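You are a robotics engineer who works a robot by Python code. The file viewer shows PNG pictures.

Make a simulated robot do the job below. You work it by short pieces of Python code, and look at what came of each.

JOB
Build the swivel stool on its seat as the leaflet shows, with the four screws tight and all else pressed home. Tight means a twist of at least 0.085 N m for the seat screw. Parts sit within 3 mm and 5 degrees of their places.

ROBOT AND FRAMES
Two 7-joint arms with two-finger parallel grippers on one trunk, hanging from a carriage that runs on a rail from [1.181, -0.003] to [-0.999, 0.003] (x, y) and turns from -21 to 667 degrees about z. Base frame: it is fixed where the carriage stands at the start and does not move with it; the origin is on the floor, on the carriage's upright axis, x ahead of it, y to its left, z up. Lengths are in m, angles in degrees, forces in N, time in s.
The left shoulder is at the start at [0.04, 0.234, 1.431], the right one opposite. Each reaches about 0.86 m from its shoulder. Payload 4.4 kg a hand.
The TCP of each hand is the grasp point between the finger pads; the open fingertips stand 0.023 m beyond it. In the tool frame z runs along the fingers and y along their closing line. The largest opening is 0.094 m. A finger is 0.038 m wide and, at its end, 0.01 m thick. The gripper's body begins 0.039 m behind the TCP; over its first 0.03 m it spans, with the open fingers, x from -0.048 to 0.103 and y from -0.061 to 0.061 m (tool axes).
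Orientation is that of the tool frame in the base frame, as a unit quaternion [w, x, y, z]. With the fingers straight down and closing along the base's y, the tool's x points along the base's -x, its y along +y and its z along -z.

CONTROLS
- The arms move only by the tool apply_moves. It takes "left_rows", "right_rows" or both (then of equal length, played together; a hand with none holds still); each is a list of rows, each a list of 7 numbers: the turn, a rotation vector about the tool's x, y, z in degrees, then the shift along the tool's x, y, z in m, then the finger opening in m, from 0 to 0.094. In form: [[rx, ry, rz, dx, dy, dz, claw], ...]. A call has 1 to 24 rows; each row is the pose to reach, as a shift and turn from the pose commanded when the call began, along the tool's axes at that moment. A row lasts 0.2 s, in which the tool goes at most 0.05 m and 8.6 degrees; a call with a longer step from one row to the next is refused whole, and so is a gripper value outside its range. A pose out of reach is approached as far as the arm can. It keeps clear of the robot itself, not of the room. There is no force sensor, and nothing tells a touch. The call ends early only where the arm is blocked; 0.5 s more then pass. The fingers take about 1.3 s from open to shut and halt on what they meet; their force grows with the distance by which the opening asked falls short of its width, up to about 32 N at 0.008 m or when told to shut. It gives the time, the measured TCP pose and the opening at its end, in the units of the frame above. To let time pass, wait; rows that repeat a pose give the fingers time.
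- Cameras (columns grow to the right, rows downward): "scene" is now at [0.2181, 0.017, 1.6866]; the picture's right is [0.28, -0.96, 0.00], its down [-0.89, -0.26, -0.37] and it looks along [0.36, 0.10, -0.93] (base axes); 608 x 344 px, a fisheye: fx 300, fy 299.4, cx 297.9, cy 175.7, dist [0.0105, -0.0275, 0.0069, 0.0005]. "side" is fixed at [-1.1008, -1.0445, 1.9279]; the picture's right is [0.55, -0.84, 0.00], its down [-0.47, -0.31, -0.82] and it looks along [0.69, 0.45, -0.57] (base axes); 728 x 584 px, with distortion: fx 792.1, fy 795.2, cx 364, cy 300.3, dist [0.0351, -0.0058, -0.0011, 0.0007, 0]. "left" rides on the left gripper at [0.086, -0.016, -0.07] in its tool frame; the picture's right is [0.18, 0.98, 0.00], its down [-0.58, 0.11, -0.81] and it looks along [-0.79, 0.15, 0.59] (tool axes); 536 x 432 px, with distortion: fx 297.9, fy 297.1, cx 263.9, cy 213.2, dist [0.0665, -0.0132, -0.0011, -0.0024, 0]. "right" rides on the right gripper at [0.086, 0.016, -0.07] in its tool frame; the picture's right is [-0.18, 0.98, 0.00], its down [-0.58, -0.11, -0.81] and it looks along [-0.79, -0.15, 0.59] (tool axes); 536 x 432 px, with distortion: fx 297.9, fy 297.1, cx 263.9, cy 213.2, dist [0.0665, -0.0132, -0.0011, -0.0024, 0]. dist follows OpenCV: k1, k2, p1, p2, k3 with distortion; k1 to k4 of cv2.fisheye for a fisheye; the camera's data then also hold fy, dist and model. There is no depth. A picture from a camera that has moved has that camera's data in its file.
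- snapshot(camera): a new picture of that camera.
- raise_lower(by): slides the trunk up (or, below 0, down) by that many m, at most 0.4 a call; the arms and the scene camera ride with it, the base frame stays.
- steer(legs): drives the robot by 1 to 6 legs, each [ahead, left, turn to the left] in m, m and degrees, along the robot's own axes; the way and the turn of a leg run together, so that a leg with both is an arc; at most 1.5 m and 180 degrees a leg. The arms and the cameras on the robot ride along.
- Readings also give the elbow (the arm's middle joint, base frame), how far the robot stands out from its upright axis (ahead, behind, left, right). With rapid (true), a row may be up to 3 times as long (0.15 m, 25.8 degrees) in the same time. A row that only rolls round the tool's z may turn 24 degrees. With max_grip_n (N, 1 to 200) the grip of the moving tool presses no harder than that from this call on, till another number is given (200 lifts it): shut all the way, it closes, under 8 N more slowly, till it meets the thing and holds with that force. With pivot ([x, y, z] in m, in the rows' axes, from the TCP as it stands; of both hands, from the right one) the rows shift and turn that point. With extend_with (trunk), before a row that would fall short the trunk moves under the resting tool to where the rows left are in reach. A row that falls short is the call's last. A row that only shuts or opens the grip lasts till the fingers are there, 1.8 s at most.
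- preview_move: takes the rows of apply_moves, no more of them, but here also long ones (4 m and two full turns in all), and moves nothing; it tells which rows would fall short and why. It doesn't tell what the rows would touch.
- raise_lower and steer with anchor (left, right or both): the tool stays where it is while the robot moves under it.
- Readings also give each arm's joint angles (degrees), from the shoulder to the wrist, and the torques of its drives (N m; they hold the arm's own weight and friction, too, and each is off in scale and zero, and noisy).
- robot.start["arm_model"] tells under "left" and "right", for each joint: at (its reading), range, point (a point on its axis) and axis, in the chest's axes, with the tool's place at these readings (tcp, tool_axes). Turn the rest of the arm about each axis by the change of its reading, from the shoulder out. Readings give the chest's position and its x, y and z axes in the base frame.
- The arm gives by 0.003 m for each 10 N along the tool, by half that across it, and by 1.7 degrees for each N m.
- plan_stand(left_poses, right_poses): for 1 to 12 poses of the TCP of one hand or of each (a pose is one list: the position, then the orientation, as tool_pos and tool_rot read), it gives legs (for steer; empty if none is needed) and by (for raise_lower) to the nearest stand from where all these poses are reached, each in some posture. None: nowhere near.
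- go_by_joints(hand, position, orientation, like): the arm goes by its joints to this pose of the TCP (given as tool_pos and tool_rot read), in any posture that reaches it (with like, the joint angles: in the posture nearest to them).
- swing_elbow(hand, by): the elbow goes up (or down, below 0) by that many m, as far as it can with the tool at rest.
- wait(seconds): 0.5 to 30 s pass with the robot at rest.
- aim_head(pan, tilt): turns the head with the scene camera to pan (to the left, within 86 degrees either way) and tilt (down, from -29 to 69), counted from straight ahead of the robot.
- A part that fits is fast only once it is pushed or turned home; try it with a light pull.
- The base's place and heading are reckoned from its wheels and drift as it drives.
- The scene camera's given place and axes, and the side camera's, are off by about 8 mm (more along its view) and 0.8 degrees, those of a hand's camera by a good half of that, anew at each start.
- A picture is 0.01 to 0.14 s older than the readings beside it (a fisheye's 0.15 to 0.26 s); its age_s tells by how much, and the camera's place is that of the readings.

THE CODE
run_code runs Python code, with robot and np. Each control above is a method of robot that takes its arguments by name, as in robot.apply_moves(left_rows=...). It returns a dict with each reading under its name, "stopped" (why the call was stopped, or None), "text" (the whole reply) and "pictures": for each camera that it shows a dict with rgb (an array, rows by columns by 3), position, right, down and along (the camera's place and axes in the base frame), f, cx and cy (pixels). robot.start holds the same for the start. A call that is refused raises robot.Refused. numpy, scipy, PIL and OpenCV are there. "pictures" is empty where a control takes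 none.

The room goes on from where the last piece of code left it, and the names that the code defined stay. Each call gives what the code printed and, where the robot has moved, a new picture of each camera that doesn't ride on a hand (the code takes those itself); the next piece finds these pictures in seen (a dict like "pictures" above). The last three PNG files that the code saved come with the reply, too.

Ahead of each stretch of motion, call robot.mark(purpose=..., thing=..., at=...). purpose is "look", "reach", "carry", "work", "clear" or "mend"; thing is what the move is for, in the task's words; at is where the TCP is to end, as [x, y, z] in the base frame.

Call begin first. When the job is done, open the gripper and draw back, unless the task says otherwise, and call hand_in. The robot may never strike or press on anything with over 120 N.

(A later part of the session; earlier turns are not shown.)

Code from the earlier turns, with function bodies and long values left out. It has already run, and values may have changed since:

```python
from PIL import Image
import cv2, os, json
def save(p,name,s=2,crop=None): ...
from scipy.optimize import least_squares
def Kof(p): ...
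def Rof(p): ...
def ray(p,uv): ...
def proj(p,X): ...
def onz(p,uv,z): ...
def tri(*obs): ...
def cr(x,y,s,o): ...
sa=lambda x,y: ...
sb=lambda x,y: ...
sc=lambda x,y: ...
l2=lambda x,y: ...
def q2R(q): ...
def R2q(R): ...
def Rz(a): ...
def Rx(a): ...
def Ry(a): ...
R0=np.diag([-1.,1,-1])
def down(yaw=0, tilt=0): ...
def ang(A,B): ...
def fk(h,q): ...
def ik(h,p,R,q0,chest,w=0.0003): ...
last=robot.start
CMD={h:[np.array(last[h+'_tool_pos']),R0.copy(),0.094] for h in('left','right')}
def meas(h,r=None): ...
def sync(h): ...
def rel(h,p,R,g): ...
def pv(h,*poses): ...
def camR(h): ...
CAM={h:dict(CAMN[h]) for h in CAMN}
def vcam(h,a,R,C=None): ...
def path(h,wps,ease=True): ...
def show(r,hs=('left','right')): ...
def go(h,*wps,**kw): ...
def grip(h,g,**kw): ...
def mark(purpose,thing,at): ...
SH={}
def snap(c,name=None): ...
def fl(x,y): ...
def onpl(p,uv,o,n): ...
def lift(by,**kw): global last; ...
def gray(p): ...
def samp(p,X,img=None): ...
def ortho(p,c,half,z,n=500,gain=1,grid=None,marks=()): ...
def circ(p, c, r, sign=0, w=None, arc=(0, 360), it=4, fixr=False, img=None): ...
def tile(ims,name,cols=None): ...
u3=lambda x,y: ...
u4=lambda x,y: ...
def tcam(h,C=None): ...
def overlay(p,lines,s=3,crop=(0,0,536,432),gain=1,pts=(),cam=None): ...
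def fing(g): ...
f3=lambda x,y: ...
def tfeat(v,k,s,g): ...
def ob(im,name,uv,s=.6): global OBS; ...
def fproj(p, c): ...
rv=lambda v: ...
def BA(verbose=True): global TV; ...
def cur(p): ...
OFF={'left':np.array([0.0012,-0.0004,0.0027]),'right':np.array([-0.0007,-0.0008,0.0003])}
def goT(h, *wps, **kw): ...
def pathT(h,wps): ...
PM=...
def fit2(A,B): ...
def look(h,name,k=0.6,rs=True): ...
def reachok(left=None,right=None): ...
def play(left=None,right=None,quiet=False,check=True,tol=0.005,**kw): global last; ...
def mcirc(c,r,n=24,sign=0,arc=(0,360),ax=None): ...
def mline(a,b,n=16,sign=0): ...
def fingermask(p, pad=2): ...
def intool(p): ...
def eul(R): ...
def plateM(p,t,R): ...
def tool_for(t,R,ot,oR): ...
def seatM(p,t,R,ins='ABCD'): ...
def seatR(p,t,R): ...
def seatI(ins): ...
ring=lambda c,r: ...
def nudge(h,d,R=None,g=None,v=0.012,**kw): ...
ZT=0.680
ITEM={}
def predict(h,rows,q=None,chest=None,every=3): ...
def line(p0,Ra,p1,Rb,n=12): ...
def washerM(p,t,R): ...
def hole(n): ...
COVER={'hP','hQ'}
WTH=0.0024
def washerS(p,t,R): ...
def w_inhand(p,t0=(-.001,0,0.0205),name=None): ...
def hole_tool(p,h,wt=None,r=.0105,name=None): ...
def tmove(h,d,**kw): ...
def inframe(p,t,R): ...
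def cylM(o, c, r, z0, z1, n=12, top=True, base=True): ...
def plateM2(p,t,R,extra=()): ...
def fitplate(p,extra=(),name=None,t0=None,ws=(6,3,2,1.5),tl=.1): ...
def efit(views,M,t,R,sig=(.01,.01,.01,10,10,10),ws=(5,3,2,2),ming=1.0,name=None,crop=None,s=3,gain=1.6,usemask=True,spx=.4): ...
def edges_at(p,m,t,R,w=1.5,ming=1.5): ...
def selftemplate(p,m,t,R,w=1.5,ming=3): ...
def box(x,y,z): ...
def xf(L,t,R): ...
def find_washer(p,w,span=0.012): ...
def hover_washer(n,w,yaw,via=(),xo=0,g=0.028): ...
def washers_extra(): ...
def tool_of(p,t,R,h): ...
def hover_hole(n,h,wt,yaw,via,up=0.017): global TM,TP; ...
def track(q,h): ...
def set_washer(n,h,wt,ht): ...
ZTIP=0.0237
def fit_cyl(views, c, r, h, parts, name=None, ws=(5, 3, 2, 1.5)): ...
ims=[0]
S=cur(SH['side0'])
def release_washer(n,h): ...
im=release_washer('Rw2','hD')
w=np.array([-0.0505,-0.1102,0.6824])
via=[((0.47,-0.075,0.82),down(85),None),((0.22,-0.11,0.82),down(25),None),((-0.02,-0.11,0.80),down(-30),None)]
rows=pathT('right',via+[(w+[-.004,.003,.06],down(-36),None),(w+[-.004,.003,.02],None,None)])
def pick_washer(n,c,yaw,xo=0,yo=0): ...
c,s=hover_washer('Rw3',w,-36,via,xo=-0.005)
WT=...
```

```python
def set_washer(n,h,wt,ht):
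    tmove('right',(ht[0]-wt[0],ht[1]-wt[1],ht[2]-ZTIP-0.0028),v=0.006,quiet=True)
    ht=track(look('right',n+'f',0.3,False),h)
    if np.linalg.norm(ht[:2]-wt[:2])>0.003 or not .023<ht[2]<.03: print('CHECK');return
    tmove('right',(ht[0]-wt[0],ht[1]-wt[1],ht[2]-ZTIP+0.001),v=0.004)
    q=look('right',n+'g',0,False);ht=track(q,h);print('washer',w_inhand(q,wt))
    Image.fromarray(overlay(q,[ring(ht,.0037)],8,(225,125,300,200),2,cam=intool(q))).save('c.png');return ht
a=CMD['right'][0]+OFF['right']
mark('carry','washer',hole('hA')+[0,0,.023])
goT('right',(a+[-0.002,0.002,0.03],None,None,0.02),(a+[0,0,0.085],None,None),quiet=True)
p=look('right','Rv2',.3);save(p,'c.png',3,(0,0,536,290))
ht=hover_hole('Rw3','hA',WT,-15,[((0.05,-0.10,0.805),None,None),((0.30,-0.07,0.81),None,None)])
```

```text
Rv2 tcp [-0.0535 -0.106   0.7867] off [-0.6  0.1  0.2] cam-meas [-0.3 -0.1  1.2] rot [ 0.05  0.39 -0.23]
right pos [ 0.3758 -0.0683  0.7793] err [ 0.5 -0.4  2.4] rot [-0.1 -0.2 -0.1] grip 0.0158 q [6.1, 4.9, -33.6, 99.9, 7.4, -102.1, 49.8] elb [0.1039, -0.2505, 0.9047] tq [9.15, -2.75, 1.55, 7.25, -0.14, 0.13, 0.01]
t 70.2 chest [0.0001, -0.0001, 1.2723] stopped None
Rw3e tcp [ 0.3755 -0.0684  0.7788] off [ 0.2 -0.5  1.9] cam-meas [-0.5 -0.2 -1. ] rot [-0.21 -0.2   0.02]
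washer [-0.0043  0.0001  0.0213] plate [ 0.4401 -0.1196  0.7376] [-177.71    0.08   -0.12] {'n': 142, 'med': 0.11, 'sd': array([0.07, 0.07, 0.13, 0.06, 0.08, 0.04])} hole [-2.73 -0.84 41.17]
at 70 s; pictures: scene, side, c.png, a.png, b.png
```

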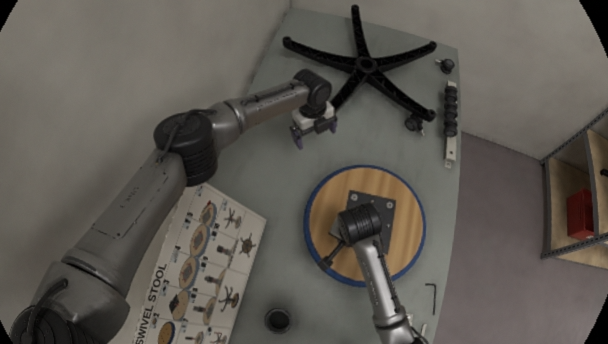

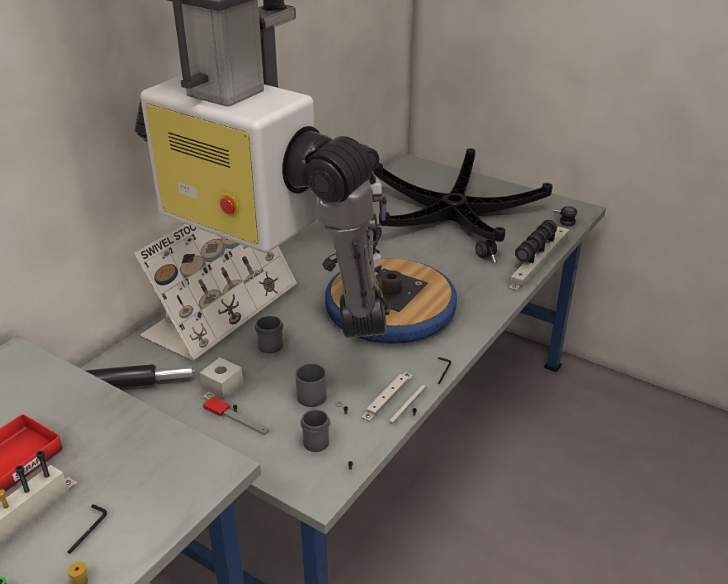

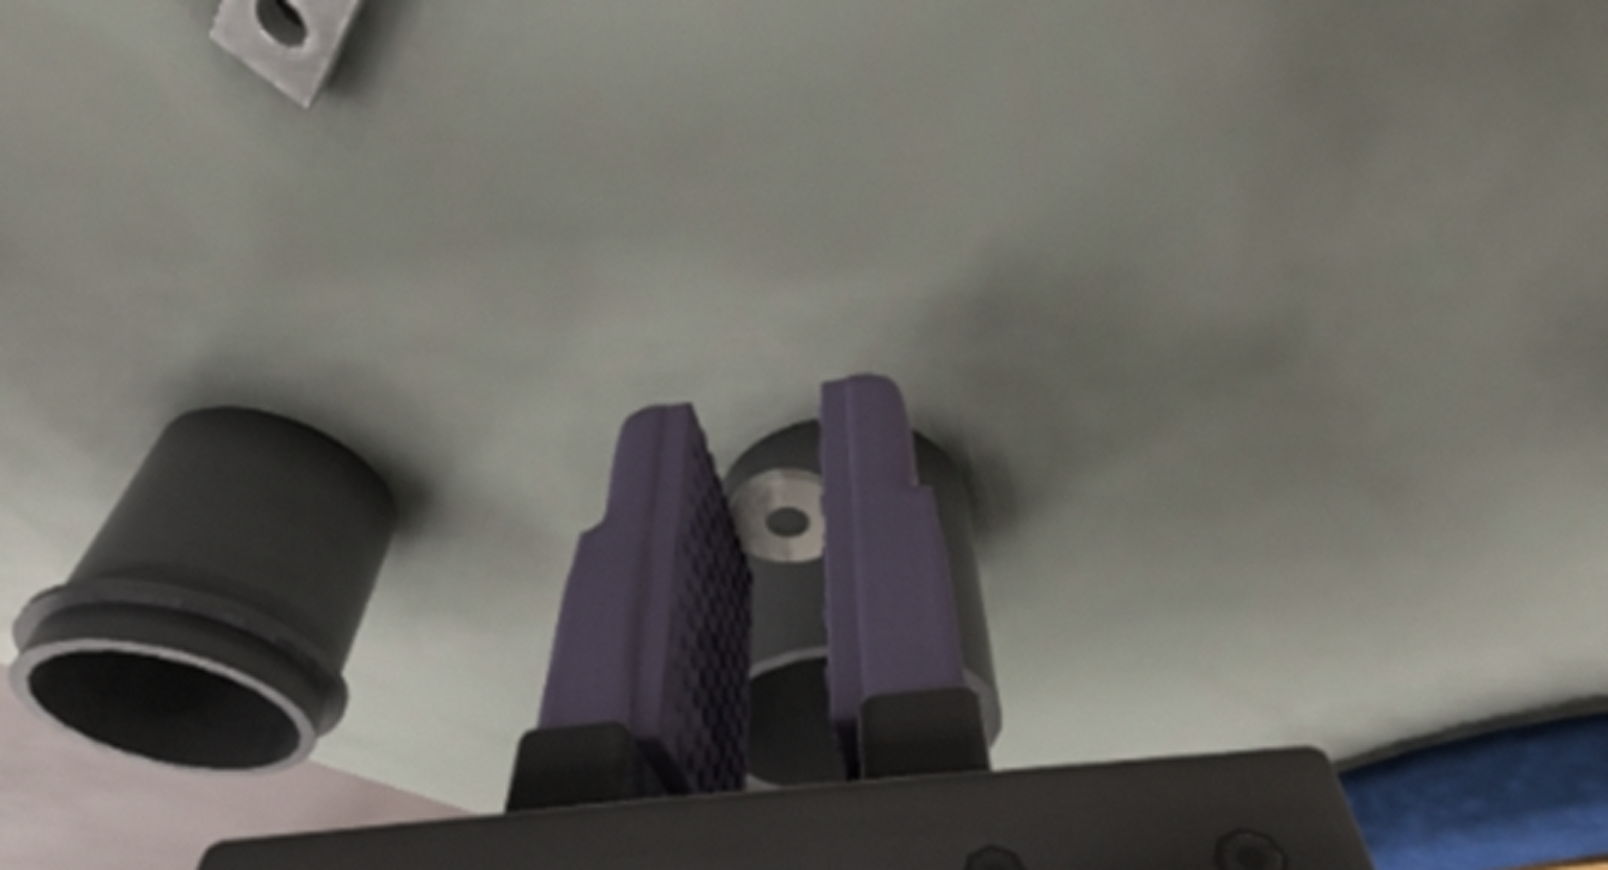

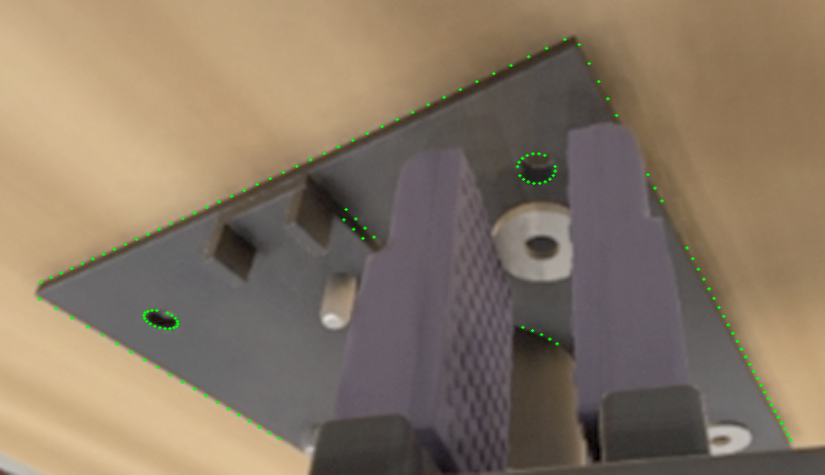

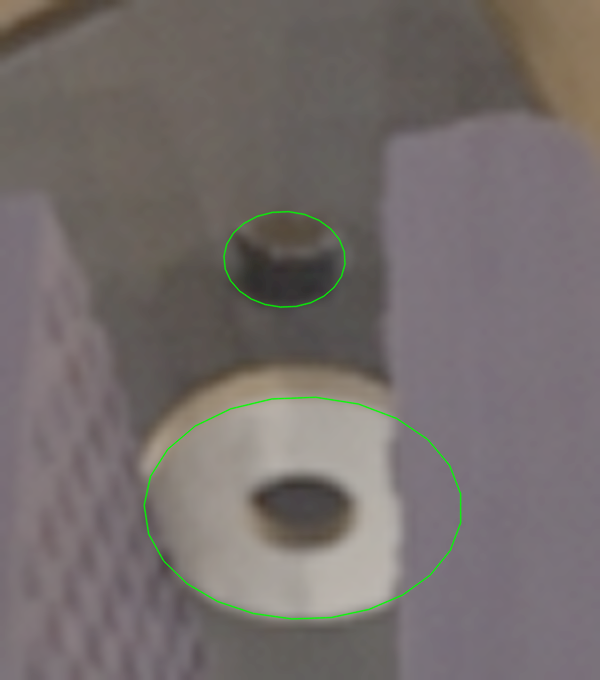

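```python
ht=set_washer('Rw3','hA',WT,ht)
def onray(ht,z=ZTIP):
    o=CAM['right']['t'];return o+(ht-o)*(z-o[2])/(ht[2]-o[2])
print(onray(ht)-WT)
if ht is not None and np.linalg.norm((onray(ht)-WT)[:2])<0.0008:
    Image.fromarray(release_washer('Rw3','hA')).save('b.png')
# the screw beside the last washer, from the pictures so far
def scr(c,z0=ZT): return [ring((*c[:2],z0),.003),ring((*c[:2],z0+.012),.005),ring((*c[:2],z0+.018),.005)]
ims=[]
for n in('Rv1','Rw2a','Rw2h','side1'):
    q=cur(SH[n]);u=proj(q,(0.0167,-0.2604,ZT+.008))
    if n=='Rw2h':continue
    c=(int(u[0])-18,int(u[1])-18,int(u[0])+18,int(u[1])+18);ims.append(overlay(q,scr((0.0167,-0.2604)),12,c,1.3))
tile(ims,'a.png')
```

```text
Rw3f tcp [ 0.3744 -0.0682  0.7635] off [0.8 0.2 1.3] cam-meas [ 0.4 -0.1  0.8] rot [-0.05  0.02 -0.12]
  track [ 0.4401 -0.1188  0.738 ] [-177.77    0.11   -0.1 ] 100 0.1 [0.08 0.09 0.14] hole [-3.73  0.19 25.55]
right pos [ 0.3734 -0.0685  0.7612] err [ 0.3 -0.4  1.9] rot [ 0.1  0.1 -0.2] grip 0.0158 q [5.5, 5.0, -33.7, 97.4, 7.1, -99.1, 49.6] elb [0.1016, -0.2498, 0.904] tq [9.93, -3.66, 1.8, 6.4, -0.14, 0.3, -0.04]
t 71.8 chest [-0.0001, -0.0001, 1.2723] stopped None
Rw3g tcp [ 0.3737 -0.0689  0.7619] off [ 0.7 -0.8  2.5] cam-meas [ 0.7 -0.8  1.4] rot [ 0.08 -0.01 -0.16]
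  track [ 0.4406 -0.1192  0.7385] [-177.85    0.11   -0.14] 100 0.09 [0.09 0.09 0.14] hole [-4.82  0.77 23.38]
washer [-0.0042 -0.      0.0213]
[-0.0008  0.0007  0.0024]
at 72 s; pictures: scene, side, c.png, a.png
```

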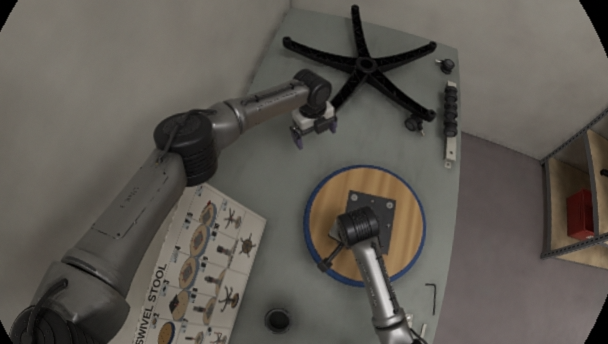

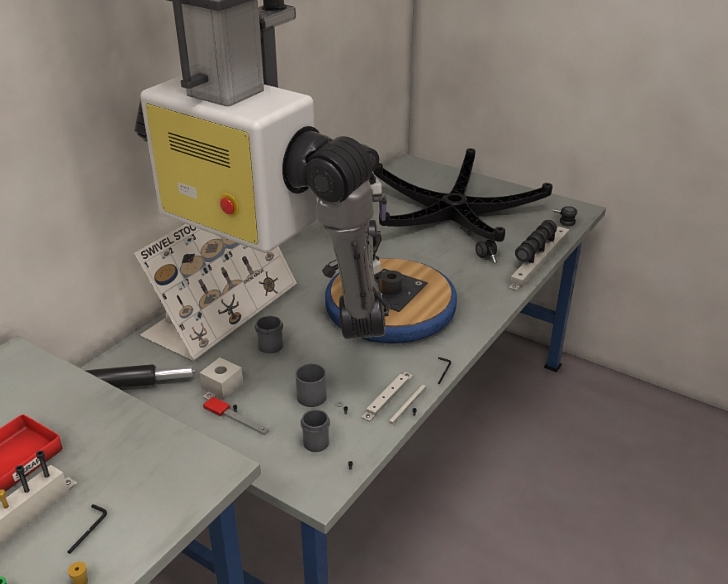

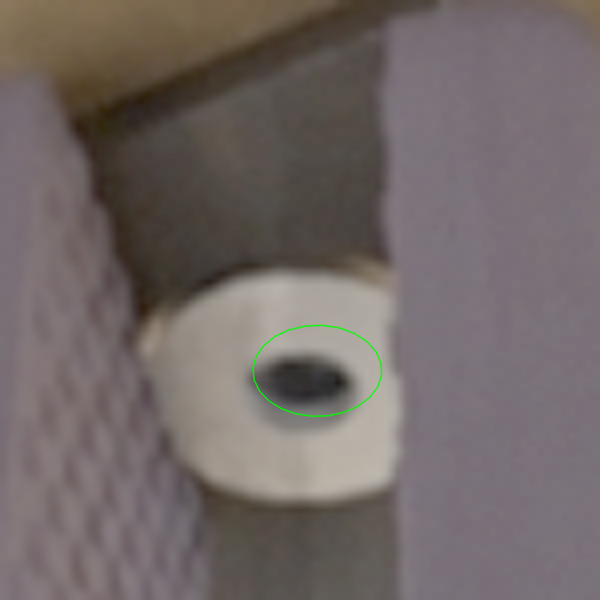

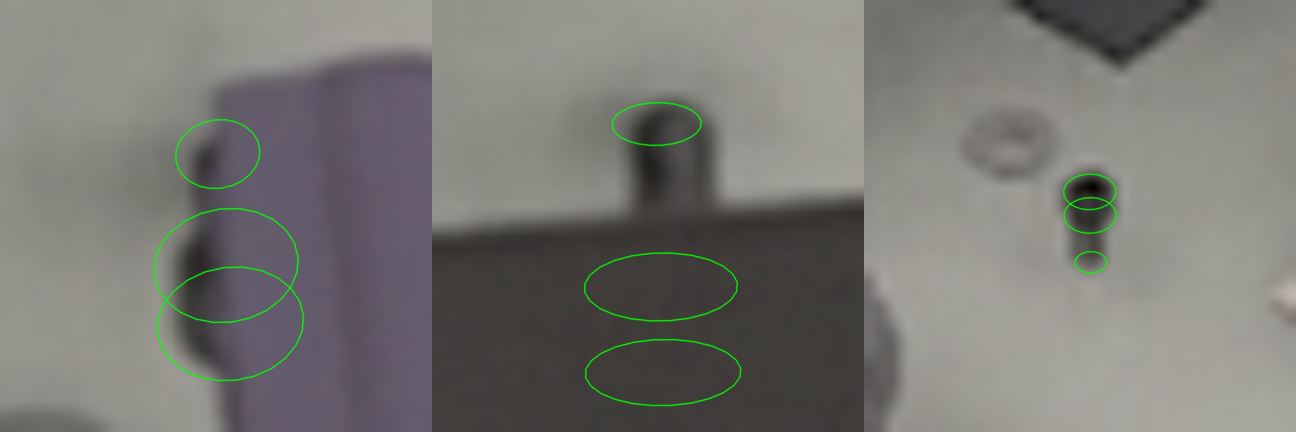

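```python
tmove('right',(-0.0007,0.0008,-0.0006),v=0.002,quiet=True)
q=look('right','Rw3g2',0,False);ht=track(q,'hA');print(onray(ht)-WT,w_inhand(q,WT))
if np.linalg.norm((onray(ht)-WT)[:2])<0.0007 and ht[2]<0.0246:
    Image.fromarray(release_washer('Rw3','hA')).save('b.png')
```

```text
Rw3g2 tcp [ 0.3748 -0.0677  0.7615] off [ 0.8 -0.2  1.6] cam-meas [-1.9 -1.2  1. ] rot [ 0.03 -0.   -0.09]
  track [ 0.4402 -0.1182  0.7383] [-177.73    0.13   -0.17] 105 0.09 [0.08 0.09 0.13] hole [-3.47  0.09 23.16]
[ 0.0003 -0.      0.0024] [-0.0042 -0.      0.0213]
Rw3h tcp [ 0.3733 -0.0674  0.7868] off [-0.6  0.1  2.9] cam-meas [-0.1 -1.2  1.7] rot [ 0.08 -0.09 -0.15]
washer off hole [ 0.14 -0.16  2.4 ] 0.2 plate [ 0.4392 -0.1185  0.7387]
at 74 s; pictures: scene, side, b.png
```

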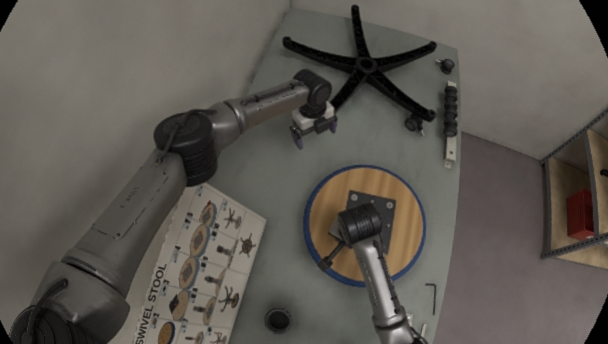

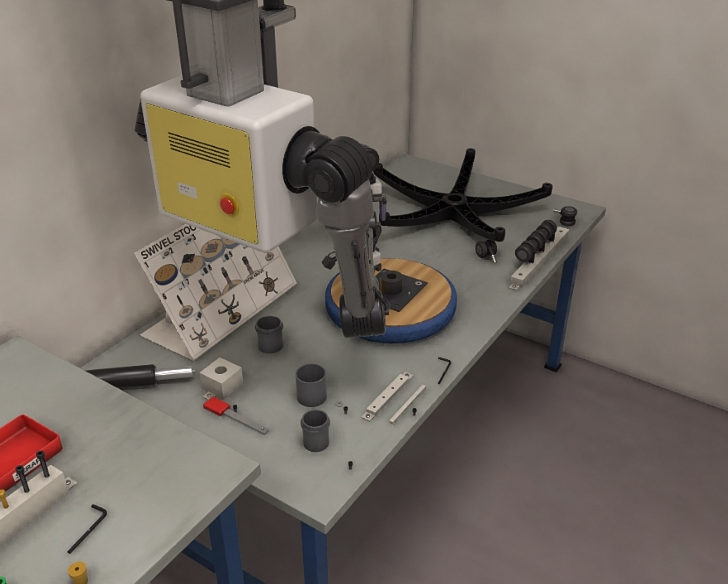

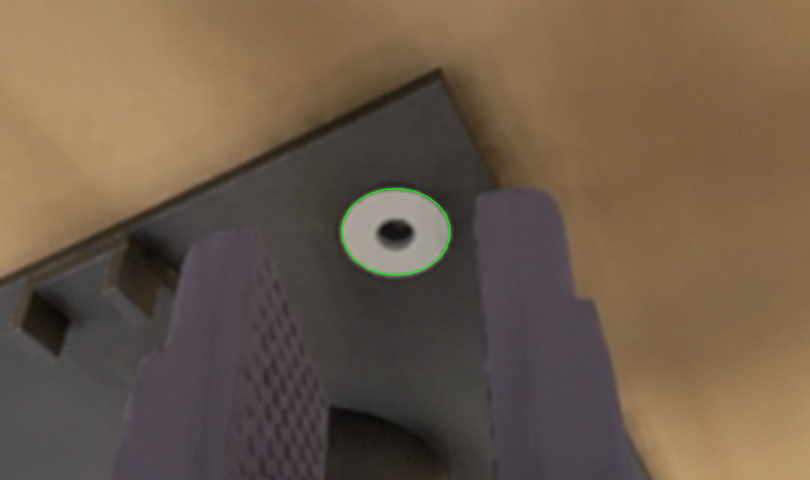

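```python
w=np.array([0.0334,-0.2319,0.6824]);Rg=down(127);tp=np.r_[w[:2],ZT+0.0232]-Rg@[-0.012,0.002,0]
mark('reach','washer',tp)
rows=pathT('right',[((0.36,-0.08,0.815),down(-8),None),((0.20,-0.19,0.815),down(60),None),(tp+[0.015,-0.01,0.085],down(118),None),(tp+[0,0,0.045],Rg,None,0.025)])
_=predict('right',rows,every=5)
play(None,rows)
p=look('right','Rw4a');c,i,s=find_washer(p,w);print('washer',c,i,s,'in tool',p['Rt'].T@(c-p['tcp']))
Image.fromarray(overlay(p,[ring(c,.009)]+scr((0.0154,-0.2608)),4,(150,40,436,270),1.3)).save('a.png')
```

```text
4 [   1.   20.  -40.  119.   17. -106.   29.] elb [ 0.07 -0.34  0.91] short 0.0
9 [ -5.  40. -49. 131.  21. -96.   5.] elb [ 0.04 -0.46  0.97] short 0.0
14 [ -9.  55. -62. 136.  14. -82. -20.] elb [ 0.02 -0.52  1.03] short 0.0
19 [-12.  58. -75. 130.   1. -71. -43.] elb [ 0.   -0.54  1.05] short 0.0
20 [-11.  57. -76. 128.   1. -70. -45.] elb [ 0.   -0.53  1.05] short 0.0
right pos [ 0.0431 -0.2422  0.7471] err [ 0.7 -1.9  0.6] rot [-0.2  0.1  0.2] grip 0.0281 q [-11.1, 57.7, -76.3, 128.5, 0.7, -70.4, -44.6] elb [0.0012, -0.5353, 1.0477] tq [-0.72, 9.29, 0.72, 6.56, -0.05, 0.04, 0.0]
t 78.8 chest [0.0, -0.0002, 1.2725] stopped None
Rw4a tcp [ 0.0422 -0.2431  0.7478] off [-0.2 -2.8  1.3] cam-meas [-1.8 -1.9  1.3] rot [-0.16  0.23  0.11]
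washer [ 0.0338 -0.231   0.6824] {'n': 70, 'med': 0.2, 'sd': array([0.05, 0.05, 0.01, 0.01, 0.01, 0.01])} 21.3 in tool [-0.0147 -0.0009  0.0654]
at 79 s; pictures: scene, side, a.png
```

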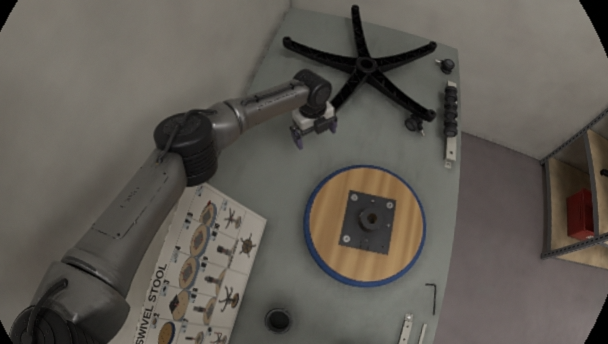

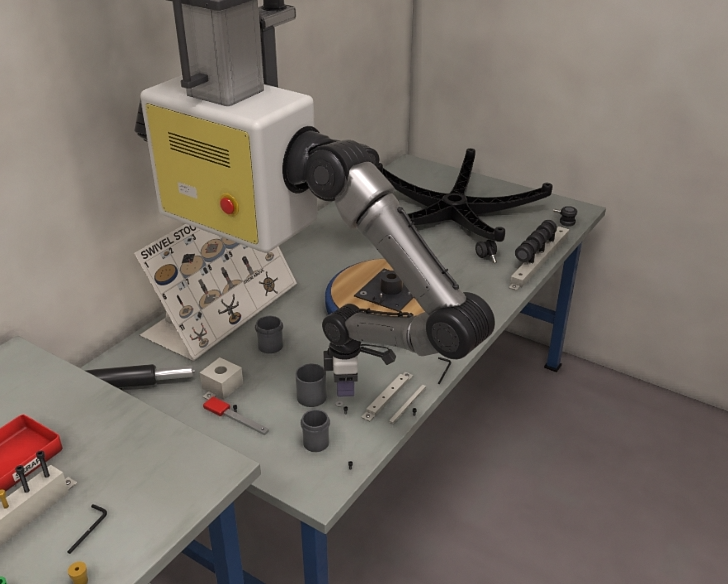

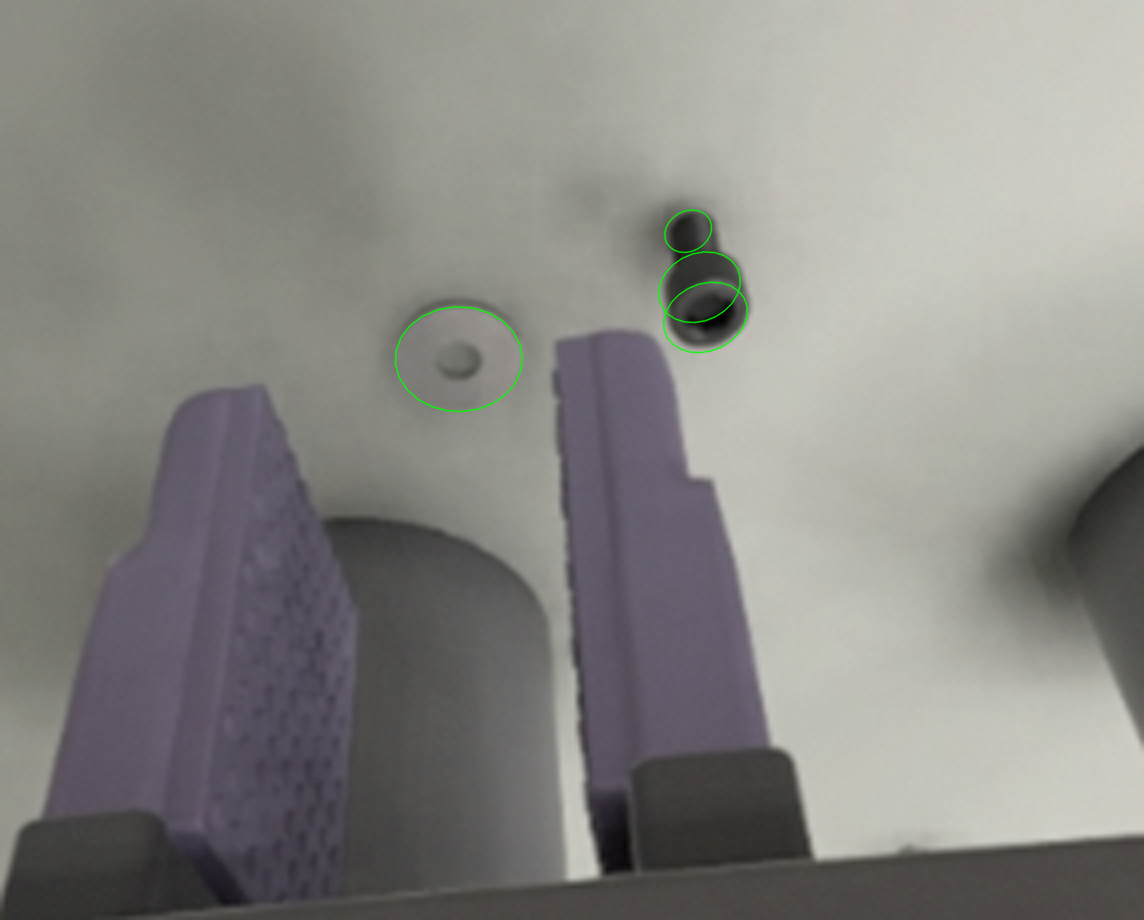

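```python
p=SH['Rw4a'];d=c-Rg@[-0.012,0.002,0]-p['tcp'];d[2]=-0.0225
go('right',(CMD['right'][0]+d,Rg,None,0.01),quiet=True)
p=look('right','Rw4a');c,i,s=find_washer(p,w);ct=p['Rt'].T@(c-p['tcp']);print('washer',c,i,s,'in tool',ct)
save(snap('side'),'a.png',10,(295,330,385,425))
if s>6 and abs(ct[1]-0.002)<0.003: WT=pick_washer('Rw4',c,127,-0.012,0.002)
```

```text
Rw4a tcp [ 0.044  -0.2384  0.7265] off [ 1.2 -1.8  2.6] cam-meas [-1.2 -0.7 -0.2] rot [ 0.08 -0.39  0.12]
washer [ 0.034  -0.2307  0.6824] {'n': 58, 'med': 0.1, 'sd': array([0.05, 0.05, 0.01, 0.01, 0.01, 0.01])} 21.4 in tool [-0.0123  0.0036  0.0441]
right pos [ 0.0421 -0.2373  0.7051] err [ 0.5 -0.   5.7] rot [0.6 0.5 0. ] grip 0.0281 q [-10.5, 53.8, -76.5, 120.1, 1.1, -65.0, -45.4] elb [-0.0005, -0.5203, 1.0321] tq [-0.4, 8.82, 0.54, 2.83, -0.26, -0.14, -0.07]
t 81.6 chest [0.0001, -0.0005, 1.2727] stopped None
Rw4b tcp [ 0.0418 -0.2381  0.7051] off [ 0.1 -0.8  5.7] cam-meas [-0.6 -1.5  0.1] rot [0.65 0.4  0.06]
before closing [-0.0122  0.0022  0.0201] {'n': 45, 'med': 0.42, 'sd': array([0.79, 0.18, 0.72, 0.01, 0.01, 0.01])}
right pos [ 0.0421 -0.2376  0.705 ] err [ 0.5 -0.3  5.6] rot [0.8 0.5 0.1] grip 0.0 q [-10.5, 54.0, -76.5, 120.1, 1.2, -64.7, -45.5] elb [0.0027, -0.5195, 1.0298] tq [-0.77, 8.52, 0.69, 2.87, -0.23, -0.13, -0.05]
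t 82.5 chest [0.0, -0.0004, 1.2725] stopped None
Rw4c tcp [ 0.0416 -0.2381  0.7054] off [-0.  -0.8  6. ] cam-meas [-0.9 -1.   0.9] rot [0.84 0.62 0.16]
held [-0.0122  0.      0.0213] {'n': 0, 'med': -1, 'sd': array([5.  , 5.  , 0.01, 0.01, 0.01, 0.01])} 0.0
at 83 s; pictures: scene, side, a.png, b.png, c.png
```

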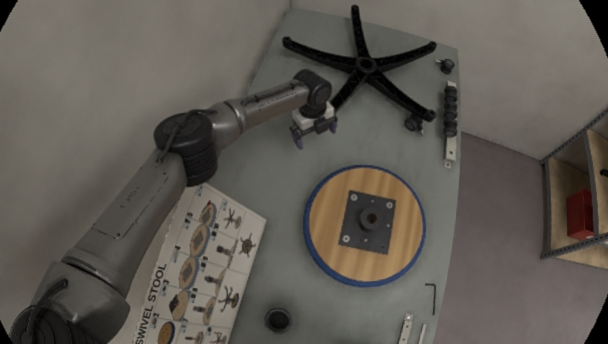

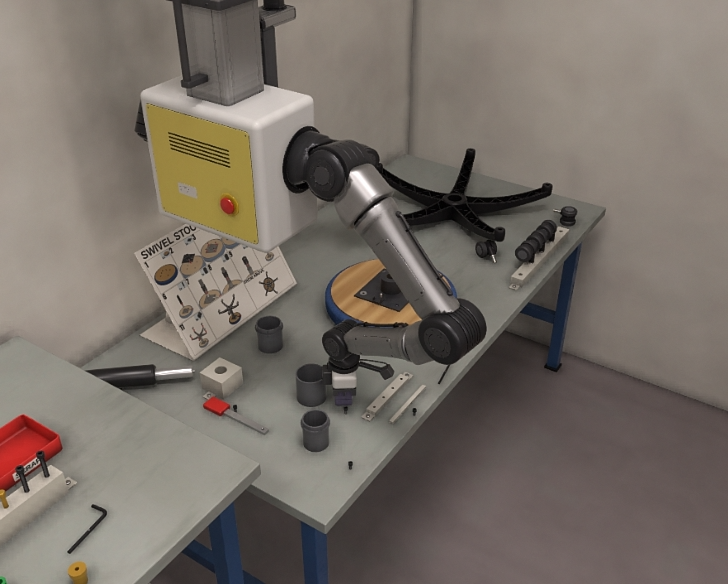

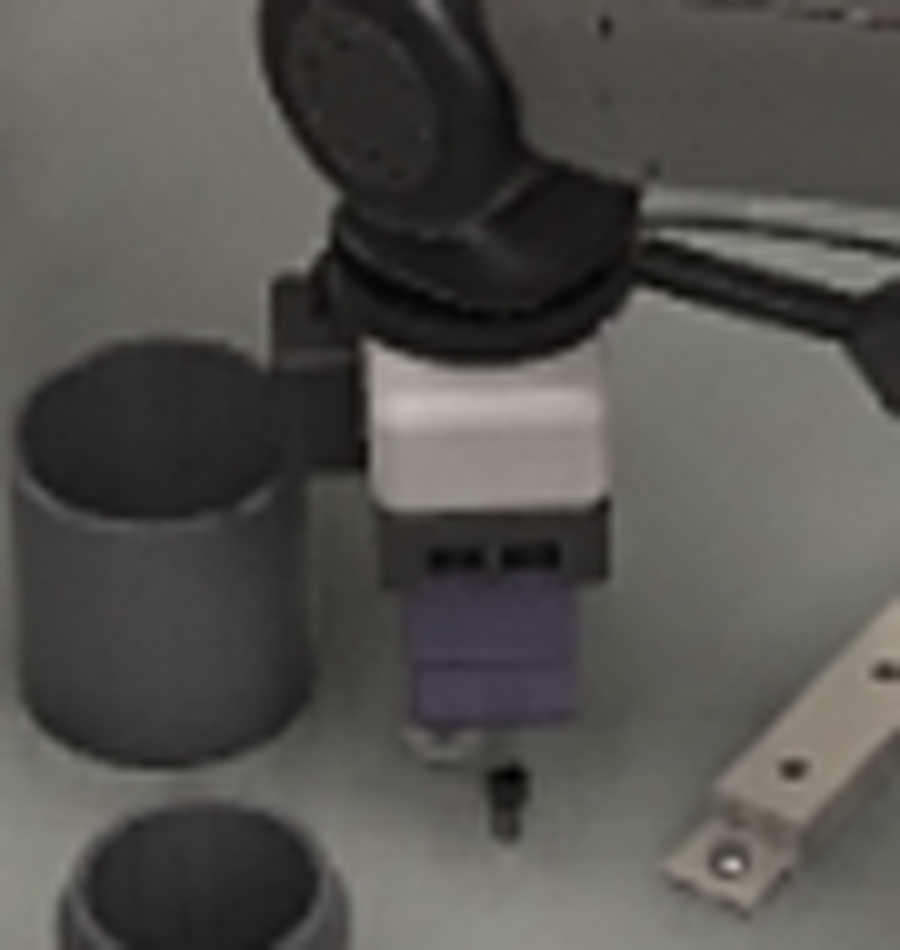

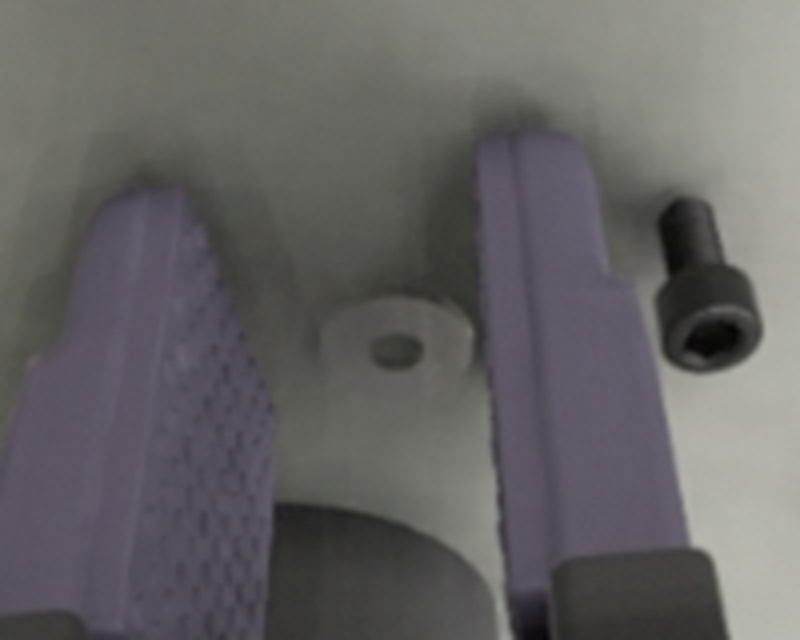

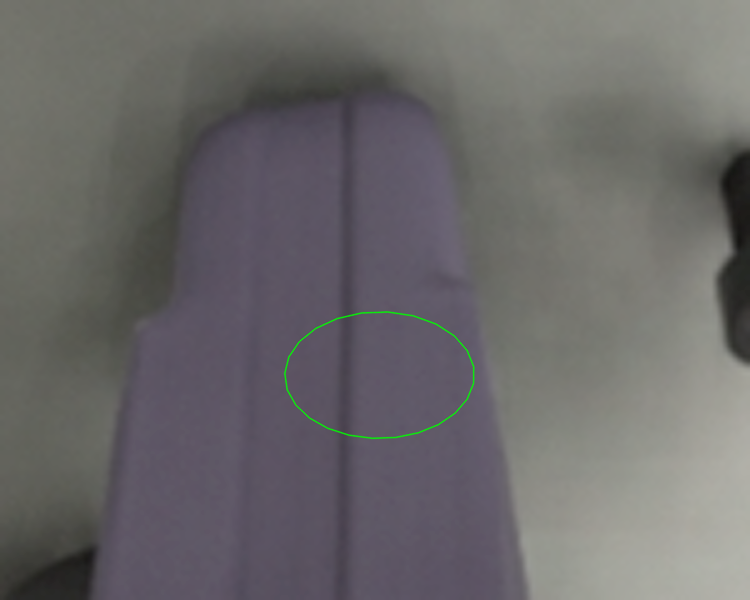

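```python
OFF['right']=np.array([0.0008,-0.0012,0.0022])
Rg=down(127);u=np.array([np.cos(np.radians(127)),np.sin(np.radians(127)),0]);B=np.array([0.0193,-0.161,0.729])
a=CMD['right'][0]+OFF['right']
mark('mend','large cover sleeve',B-0.034*u)
goT('right',((a[0],a[1],0.727),None,None,0.015),(B-0.064*u,Rg,None,0.025),(B-0.034*u,None,None,0.01),quiet=True)
tp=np.r_[0.034,-0.2307,ZT+0.0232]-Rg@[-0.008,0.002,0]
mark('reach','washer',tp)
goT('right',(B-0.05*u,None,None,0.02),(tp+[0,0,0.031],None,0.028,0.025),(tp+[0,0,0.024],None,None,0.01))
p=look('right','Rw4a');c,i,s=find_washer(p,w);ct=p['Rt'].T@(c-p['tcp']);print('washer',c,i,s,'in tool',ct)
sp=snap('side','side2');ims=[0];print(fit_cyl([cur(sp),cur(p)],(0.008,-0.146),.035,.074,['top'],ims,ws=(8,4,2,1.5)))
tile([overlay(p,[ring(c,.009)],3,(150,60,400,270),1.3),overlay(sp,[],7,(285,330,385,420))],'a.png')
```

```text
right pos [ 0.0396 -0.2363  0.7268] err [-0.  -1.6  1.8] rot [0.2 0.3 0.1] grip 0.0279 q [-11.1, 55.2, -76.4, 124.5, 0.5, -68.4, -45.0] elb [0.0006, -0.5244, 1.0385] tq [-0.82, 8.33, 0.38, 6.22, -0.16, 0.09, -0.06]
t 85.9 chest [0.0, -0.0001, 1.2725] stopped None
Rw4a tcp [ 0.0392 -0.2364  0.7273] off [-0.4 -1.7  2.3] cam-meas [-0.8 -0.2  1. ] rot [0.14 0.39 0.08]
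washer [ 0.0352 -0.2306  0.6824] {'n': 69, 'med': 0.2, 'sd': array([0.04, 0.04, 0.01, 0.01, 0.01, 0.01])} 22.9 in tool [-0.0067 -0.0005  0.0449]
(array([ 0.0035, -0.1457,  0.0339,  0.0766]), 0.38)
at 86 s; pictures: scene, side, a.png
```

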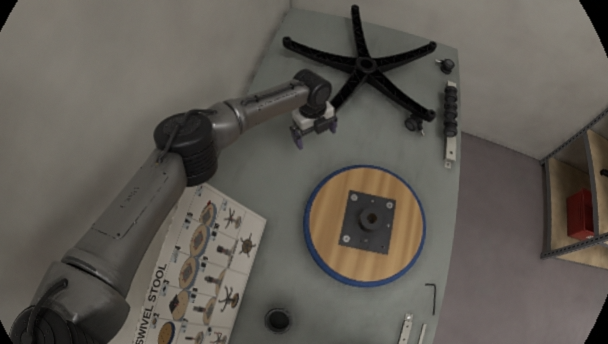

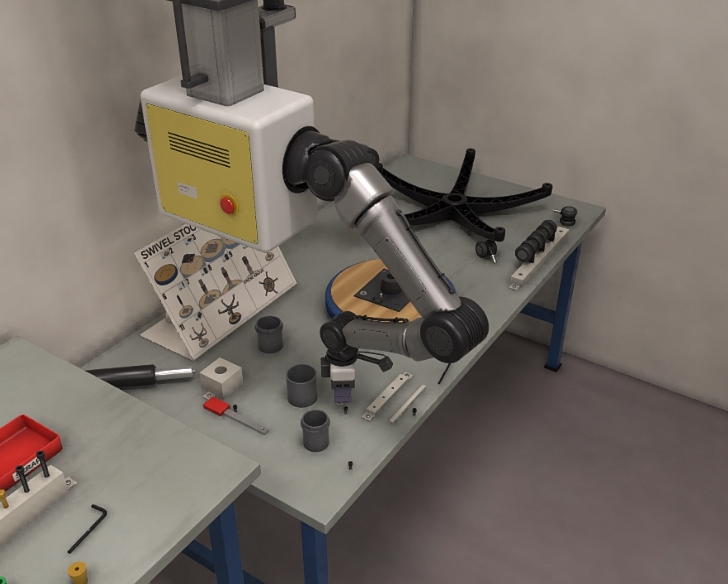

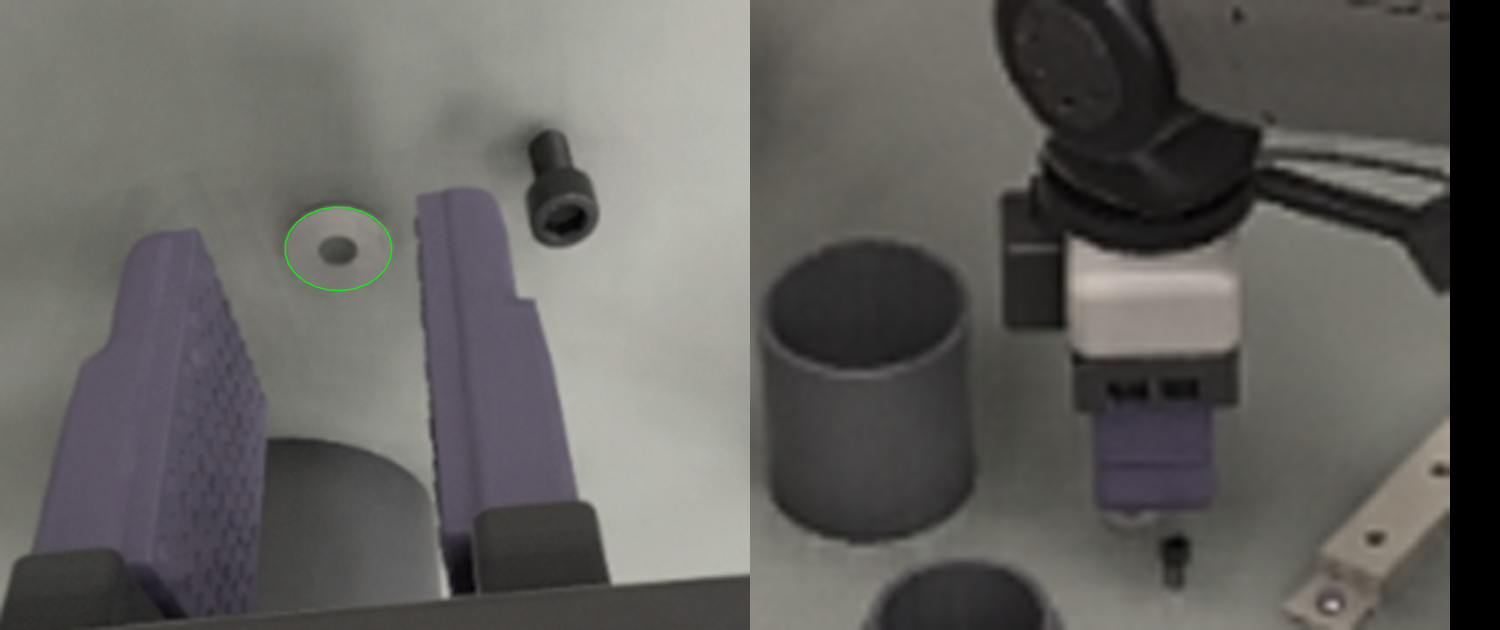

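```python
ITEM['slvB']=np.array([0.0045,-0.1452,0.754]);ITEM['slvA']=np.array([0.119,0.0445,0.752]);ITEM['slvC']=np.array([-0.0975,-0.2596,0.752])
WT=pick_washer('Rw4',c,127,-0.007,0.001)
```

```text
right pos [ 0.042  -0.2337  0.7029] err [1.4 0.2 3.4] rot [-0.1 -0.2  0. ] grip 0.0279 q [-10.8, 53.1, -76.4, 119.8, -0.1, -66.0, -45.2] elb [-0.002, -0.5142, 1.0246] tq [-0.42, 7.71, 0.42, 4.74, -0.18, 0.04, -0.09]
t 87.3 chest [0.0, -0.0002, 1.2726] stopped None
Rw4b tcp [ 0.0418 -0.2344  0.7034] off [ 1.2 -0.5  3.9] cam-meas [-0.3 -1.4  1. ] rot [ 0.03 -0.14  0.17]
before closing [-0.0075  0.0019  0.0217] {'n': 70, 'med': 0.11, 'sd': array([0.38, 0.08, 0.37, 0.01, 0.01, 0.01])}
right pos [ 0.0408 -0.2334  0.703 ] err [0.2 0.5 3.5] rot [-0.2 -0.1  0.2] grip 0.0159 q [-10.8, 53.1, -76.4, 119.8, 0.1, -65.9, -45.3] elb [0.0012, -0.5192, 1.0282] tq [-0.2, 7.27, 0.6, 5.4, -0.17, 0.16, -0.06]
t 88.1 chest [-0.0001, -0.0004, 1.2725] stopped None
Rw4c tcp [ 0.0407 -0.2354  0.7034] off [ 0.1 -1.6  3.9] cam-meas [-0.2 -4.1  0.8] rot [-0.03 -0.06  0.26]
held [-0.0071 -0.      0.0213] {'n': 35, 'med': 0.19, 'sd': array([0.06, 0.07, 0.01, 0.01, 0.01, 0.01])} 0.0159
at 88 s; pictures: scene, side, b.png, c.png
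```

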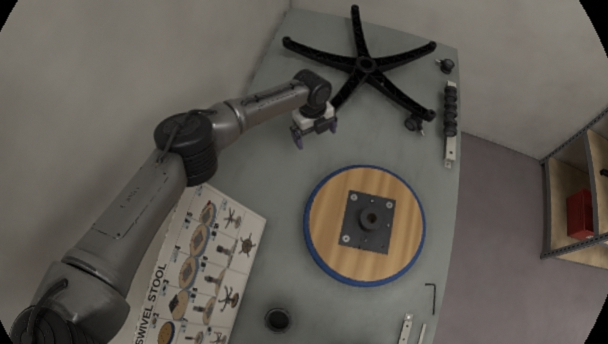

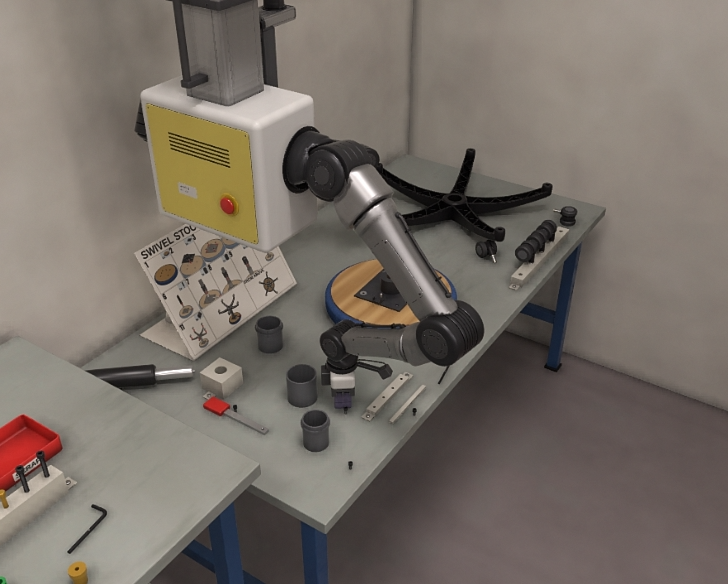

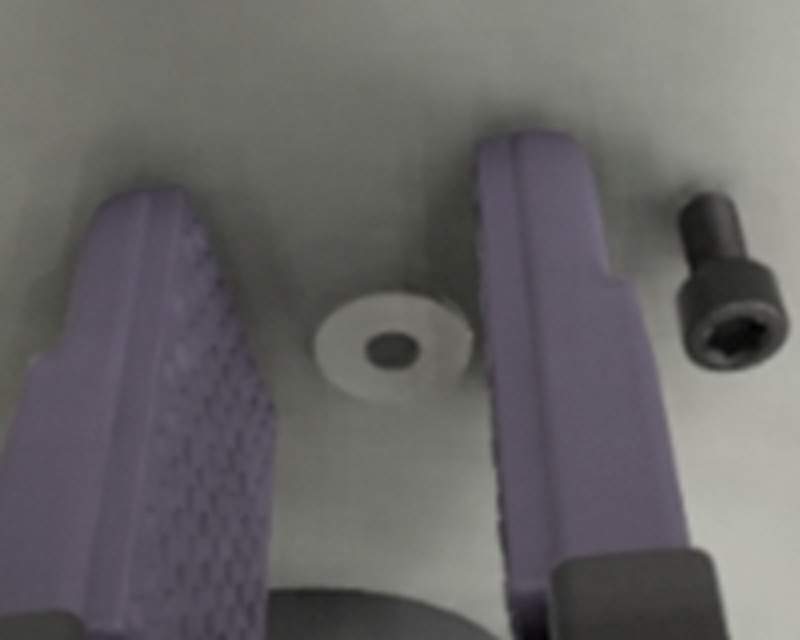

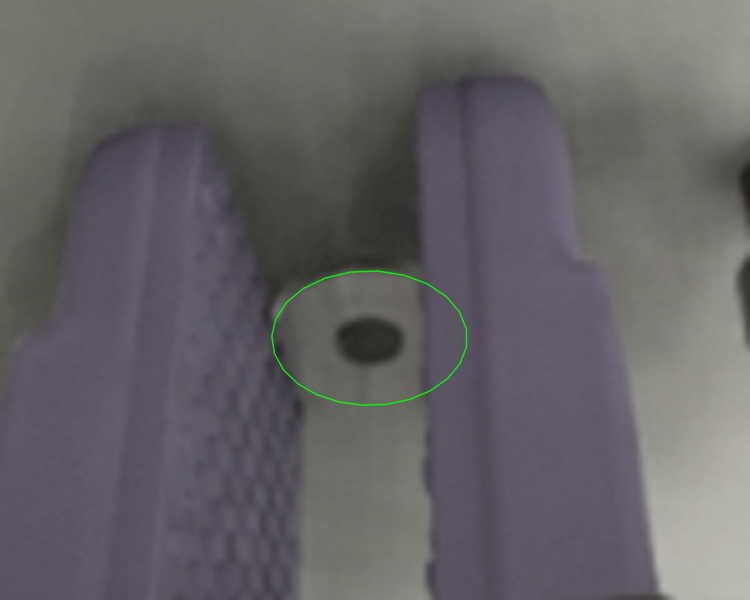

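```python
def set_washer(n,h,wt,ht):
    tmove('right',(ht[0]-wt[0],ht[1]-wt[1],ht[2]-ZTIP-0.0028),v=0.006,quiet=True)
    ht=track(look('right',n+'f',0.3,False),h)
    if np.linalg.norm(ht[:2]-wt[:2])>0.003 or not .023<ht[2]<.03: print('CHECK');return
    tmove('right',(.7*(ht[0]-wt[0]),.7*(ht[1]-wt[1]),ht[2]-ZTIP+0.001),v=0.004)
    q=look('right',n+'g',0,False);ht=track(q,h);print('washer',w_inhand(q,wt),'left over',onray(ht)-wt)
    Image.fromarray(overlay(q,[ring(ht,.0037)],8,(225,125,300,200),2,cam=intool(q))).save('c.png');return ht
a=CMD['right'][0]+OFF['right']
ht=hover_hole('Rw4','hB',WT,100,[(a+[0.001,0,0.03],None,None,0.018),((0.12,-0.23,0.79),down(120),None),((0.30,-0.195,0.80),down(104),None)])
if np.linalg.norm(ht[:2]-WT[:2])<0.006:
    ht=set_washer('Rw4','hB',WT,ht)
```

```text
right pos [ 0.3839 -0.1781  0.7766] err [ 0.6 -0.3  1.8] rot [-0.3 -0.2  0.2] grip 0.0159 q [21.8, 34.9, -56.6, 104.1, 36.7, -87.4, -46.6] elb [0.1742, -0.426, 0.9813] tq [12.36, 3.82, 5.47, 5.15, -0.22, 0.14, -0.1]
t 91.3 chest [0.0, -0.0001, 1.2725] stopped None
Rw4e tcp [ 0.3833 -0.1786  0.7784] off [ 0.  -0.8  3.7] cam-meas [-1.2 -1.1  3.7] rot [-0.22 -0.17  0.27]
washer [-0.0071  0.0002  0.0213] plate [ 0.439  -0.1197  0.7383] [-177.78   -0.12   -0.11] {'n': 114, 'med': 0.12, 'sd': array([0.08, 0.1 , 0.11, 0.07, 0.05, 0.06])} hole [-5.2   1.51 40.09]
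Rw4f tcp [ 0.3825 -0.1823  0.7633] off [ 0.3 -2.3  2.1] cam-meas [-0.2  0.3  0.4] rot [-0.05 -0.13  0.  ]
  track [ 0.4394 -0.1208  0.7383] [-177.75   -0.09   -0.1 ] 79 0.11 [0.13 0.18 0.17] hole [-7.39 -0.2  24.97]
right pos [ 0.3827 -0.1811  0.7614] err [ 0.4 -1.4  2.5] rot [-0.1 -0.  -0. ] grip 0.0159 q [21.1, 34.6, -57.1, 101.8, 35.9, -85.1, -47.4] elb [0.1724, -0.4278, 0.977] tq [11.62, 3.86, 5.49, 5.32, -0.15, 0.14, -0.07]
t 93.1 chest [0.0, -0.0001, 1.2725] stopped None
Rw4g tcp [ 0.3827 -0.1817  0.7625] off [ 0.5 -1.9  3.6] cam-meas [ 0.1 -1.2  2.3] rot [ 0.01 -0.02 -0.08]
  track [ 0.4395 -0.1203  0.7392] [-177.83   -0.12   -0.09] 72 0.1 [0.15 0.2  0.18] hole [-7.4  -0.04 23.31]
washer [-0.007   0.0001  0.0213] left over [-0.0007 -0.0001  0.0024]
at 93 s; pictures: scene, side, a.png, b.png, c.png
```

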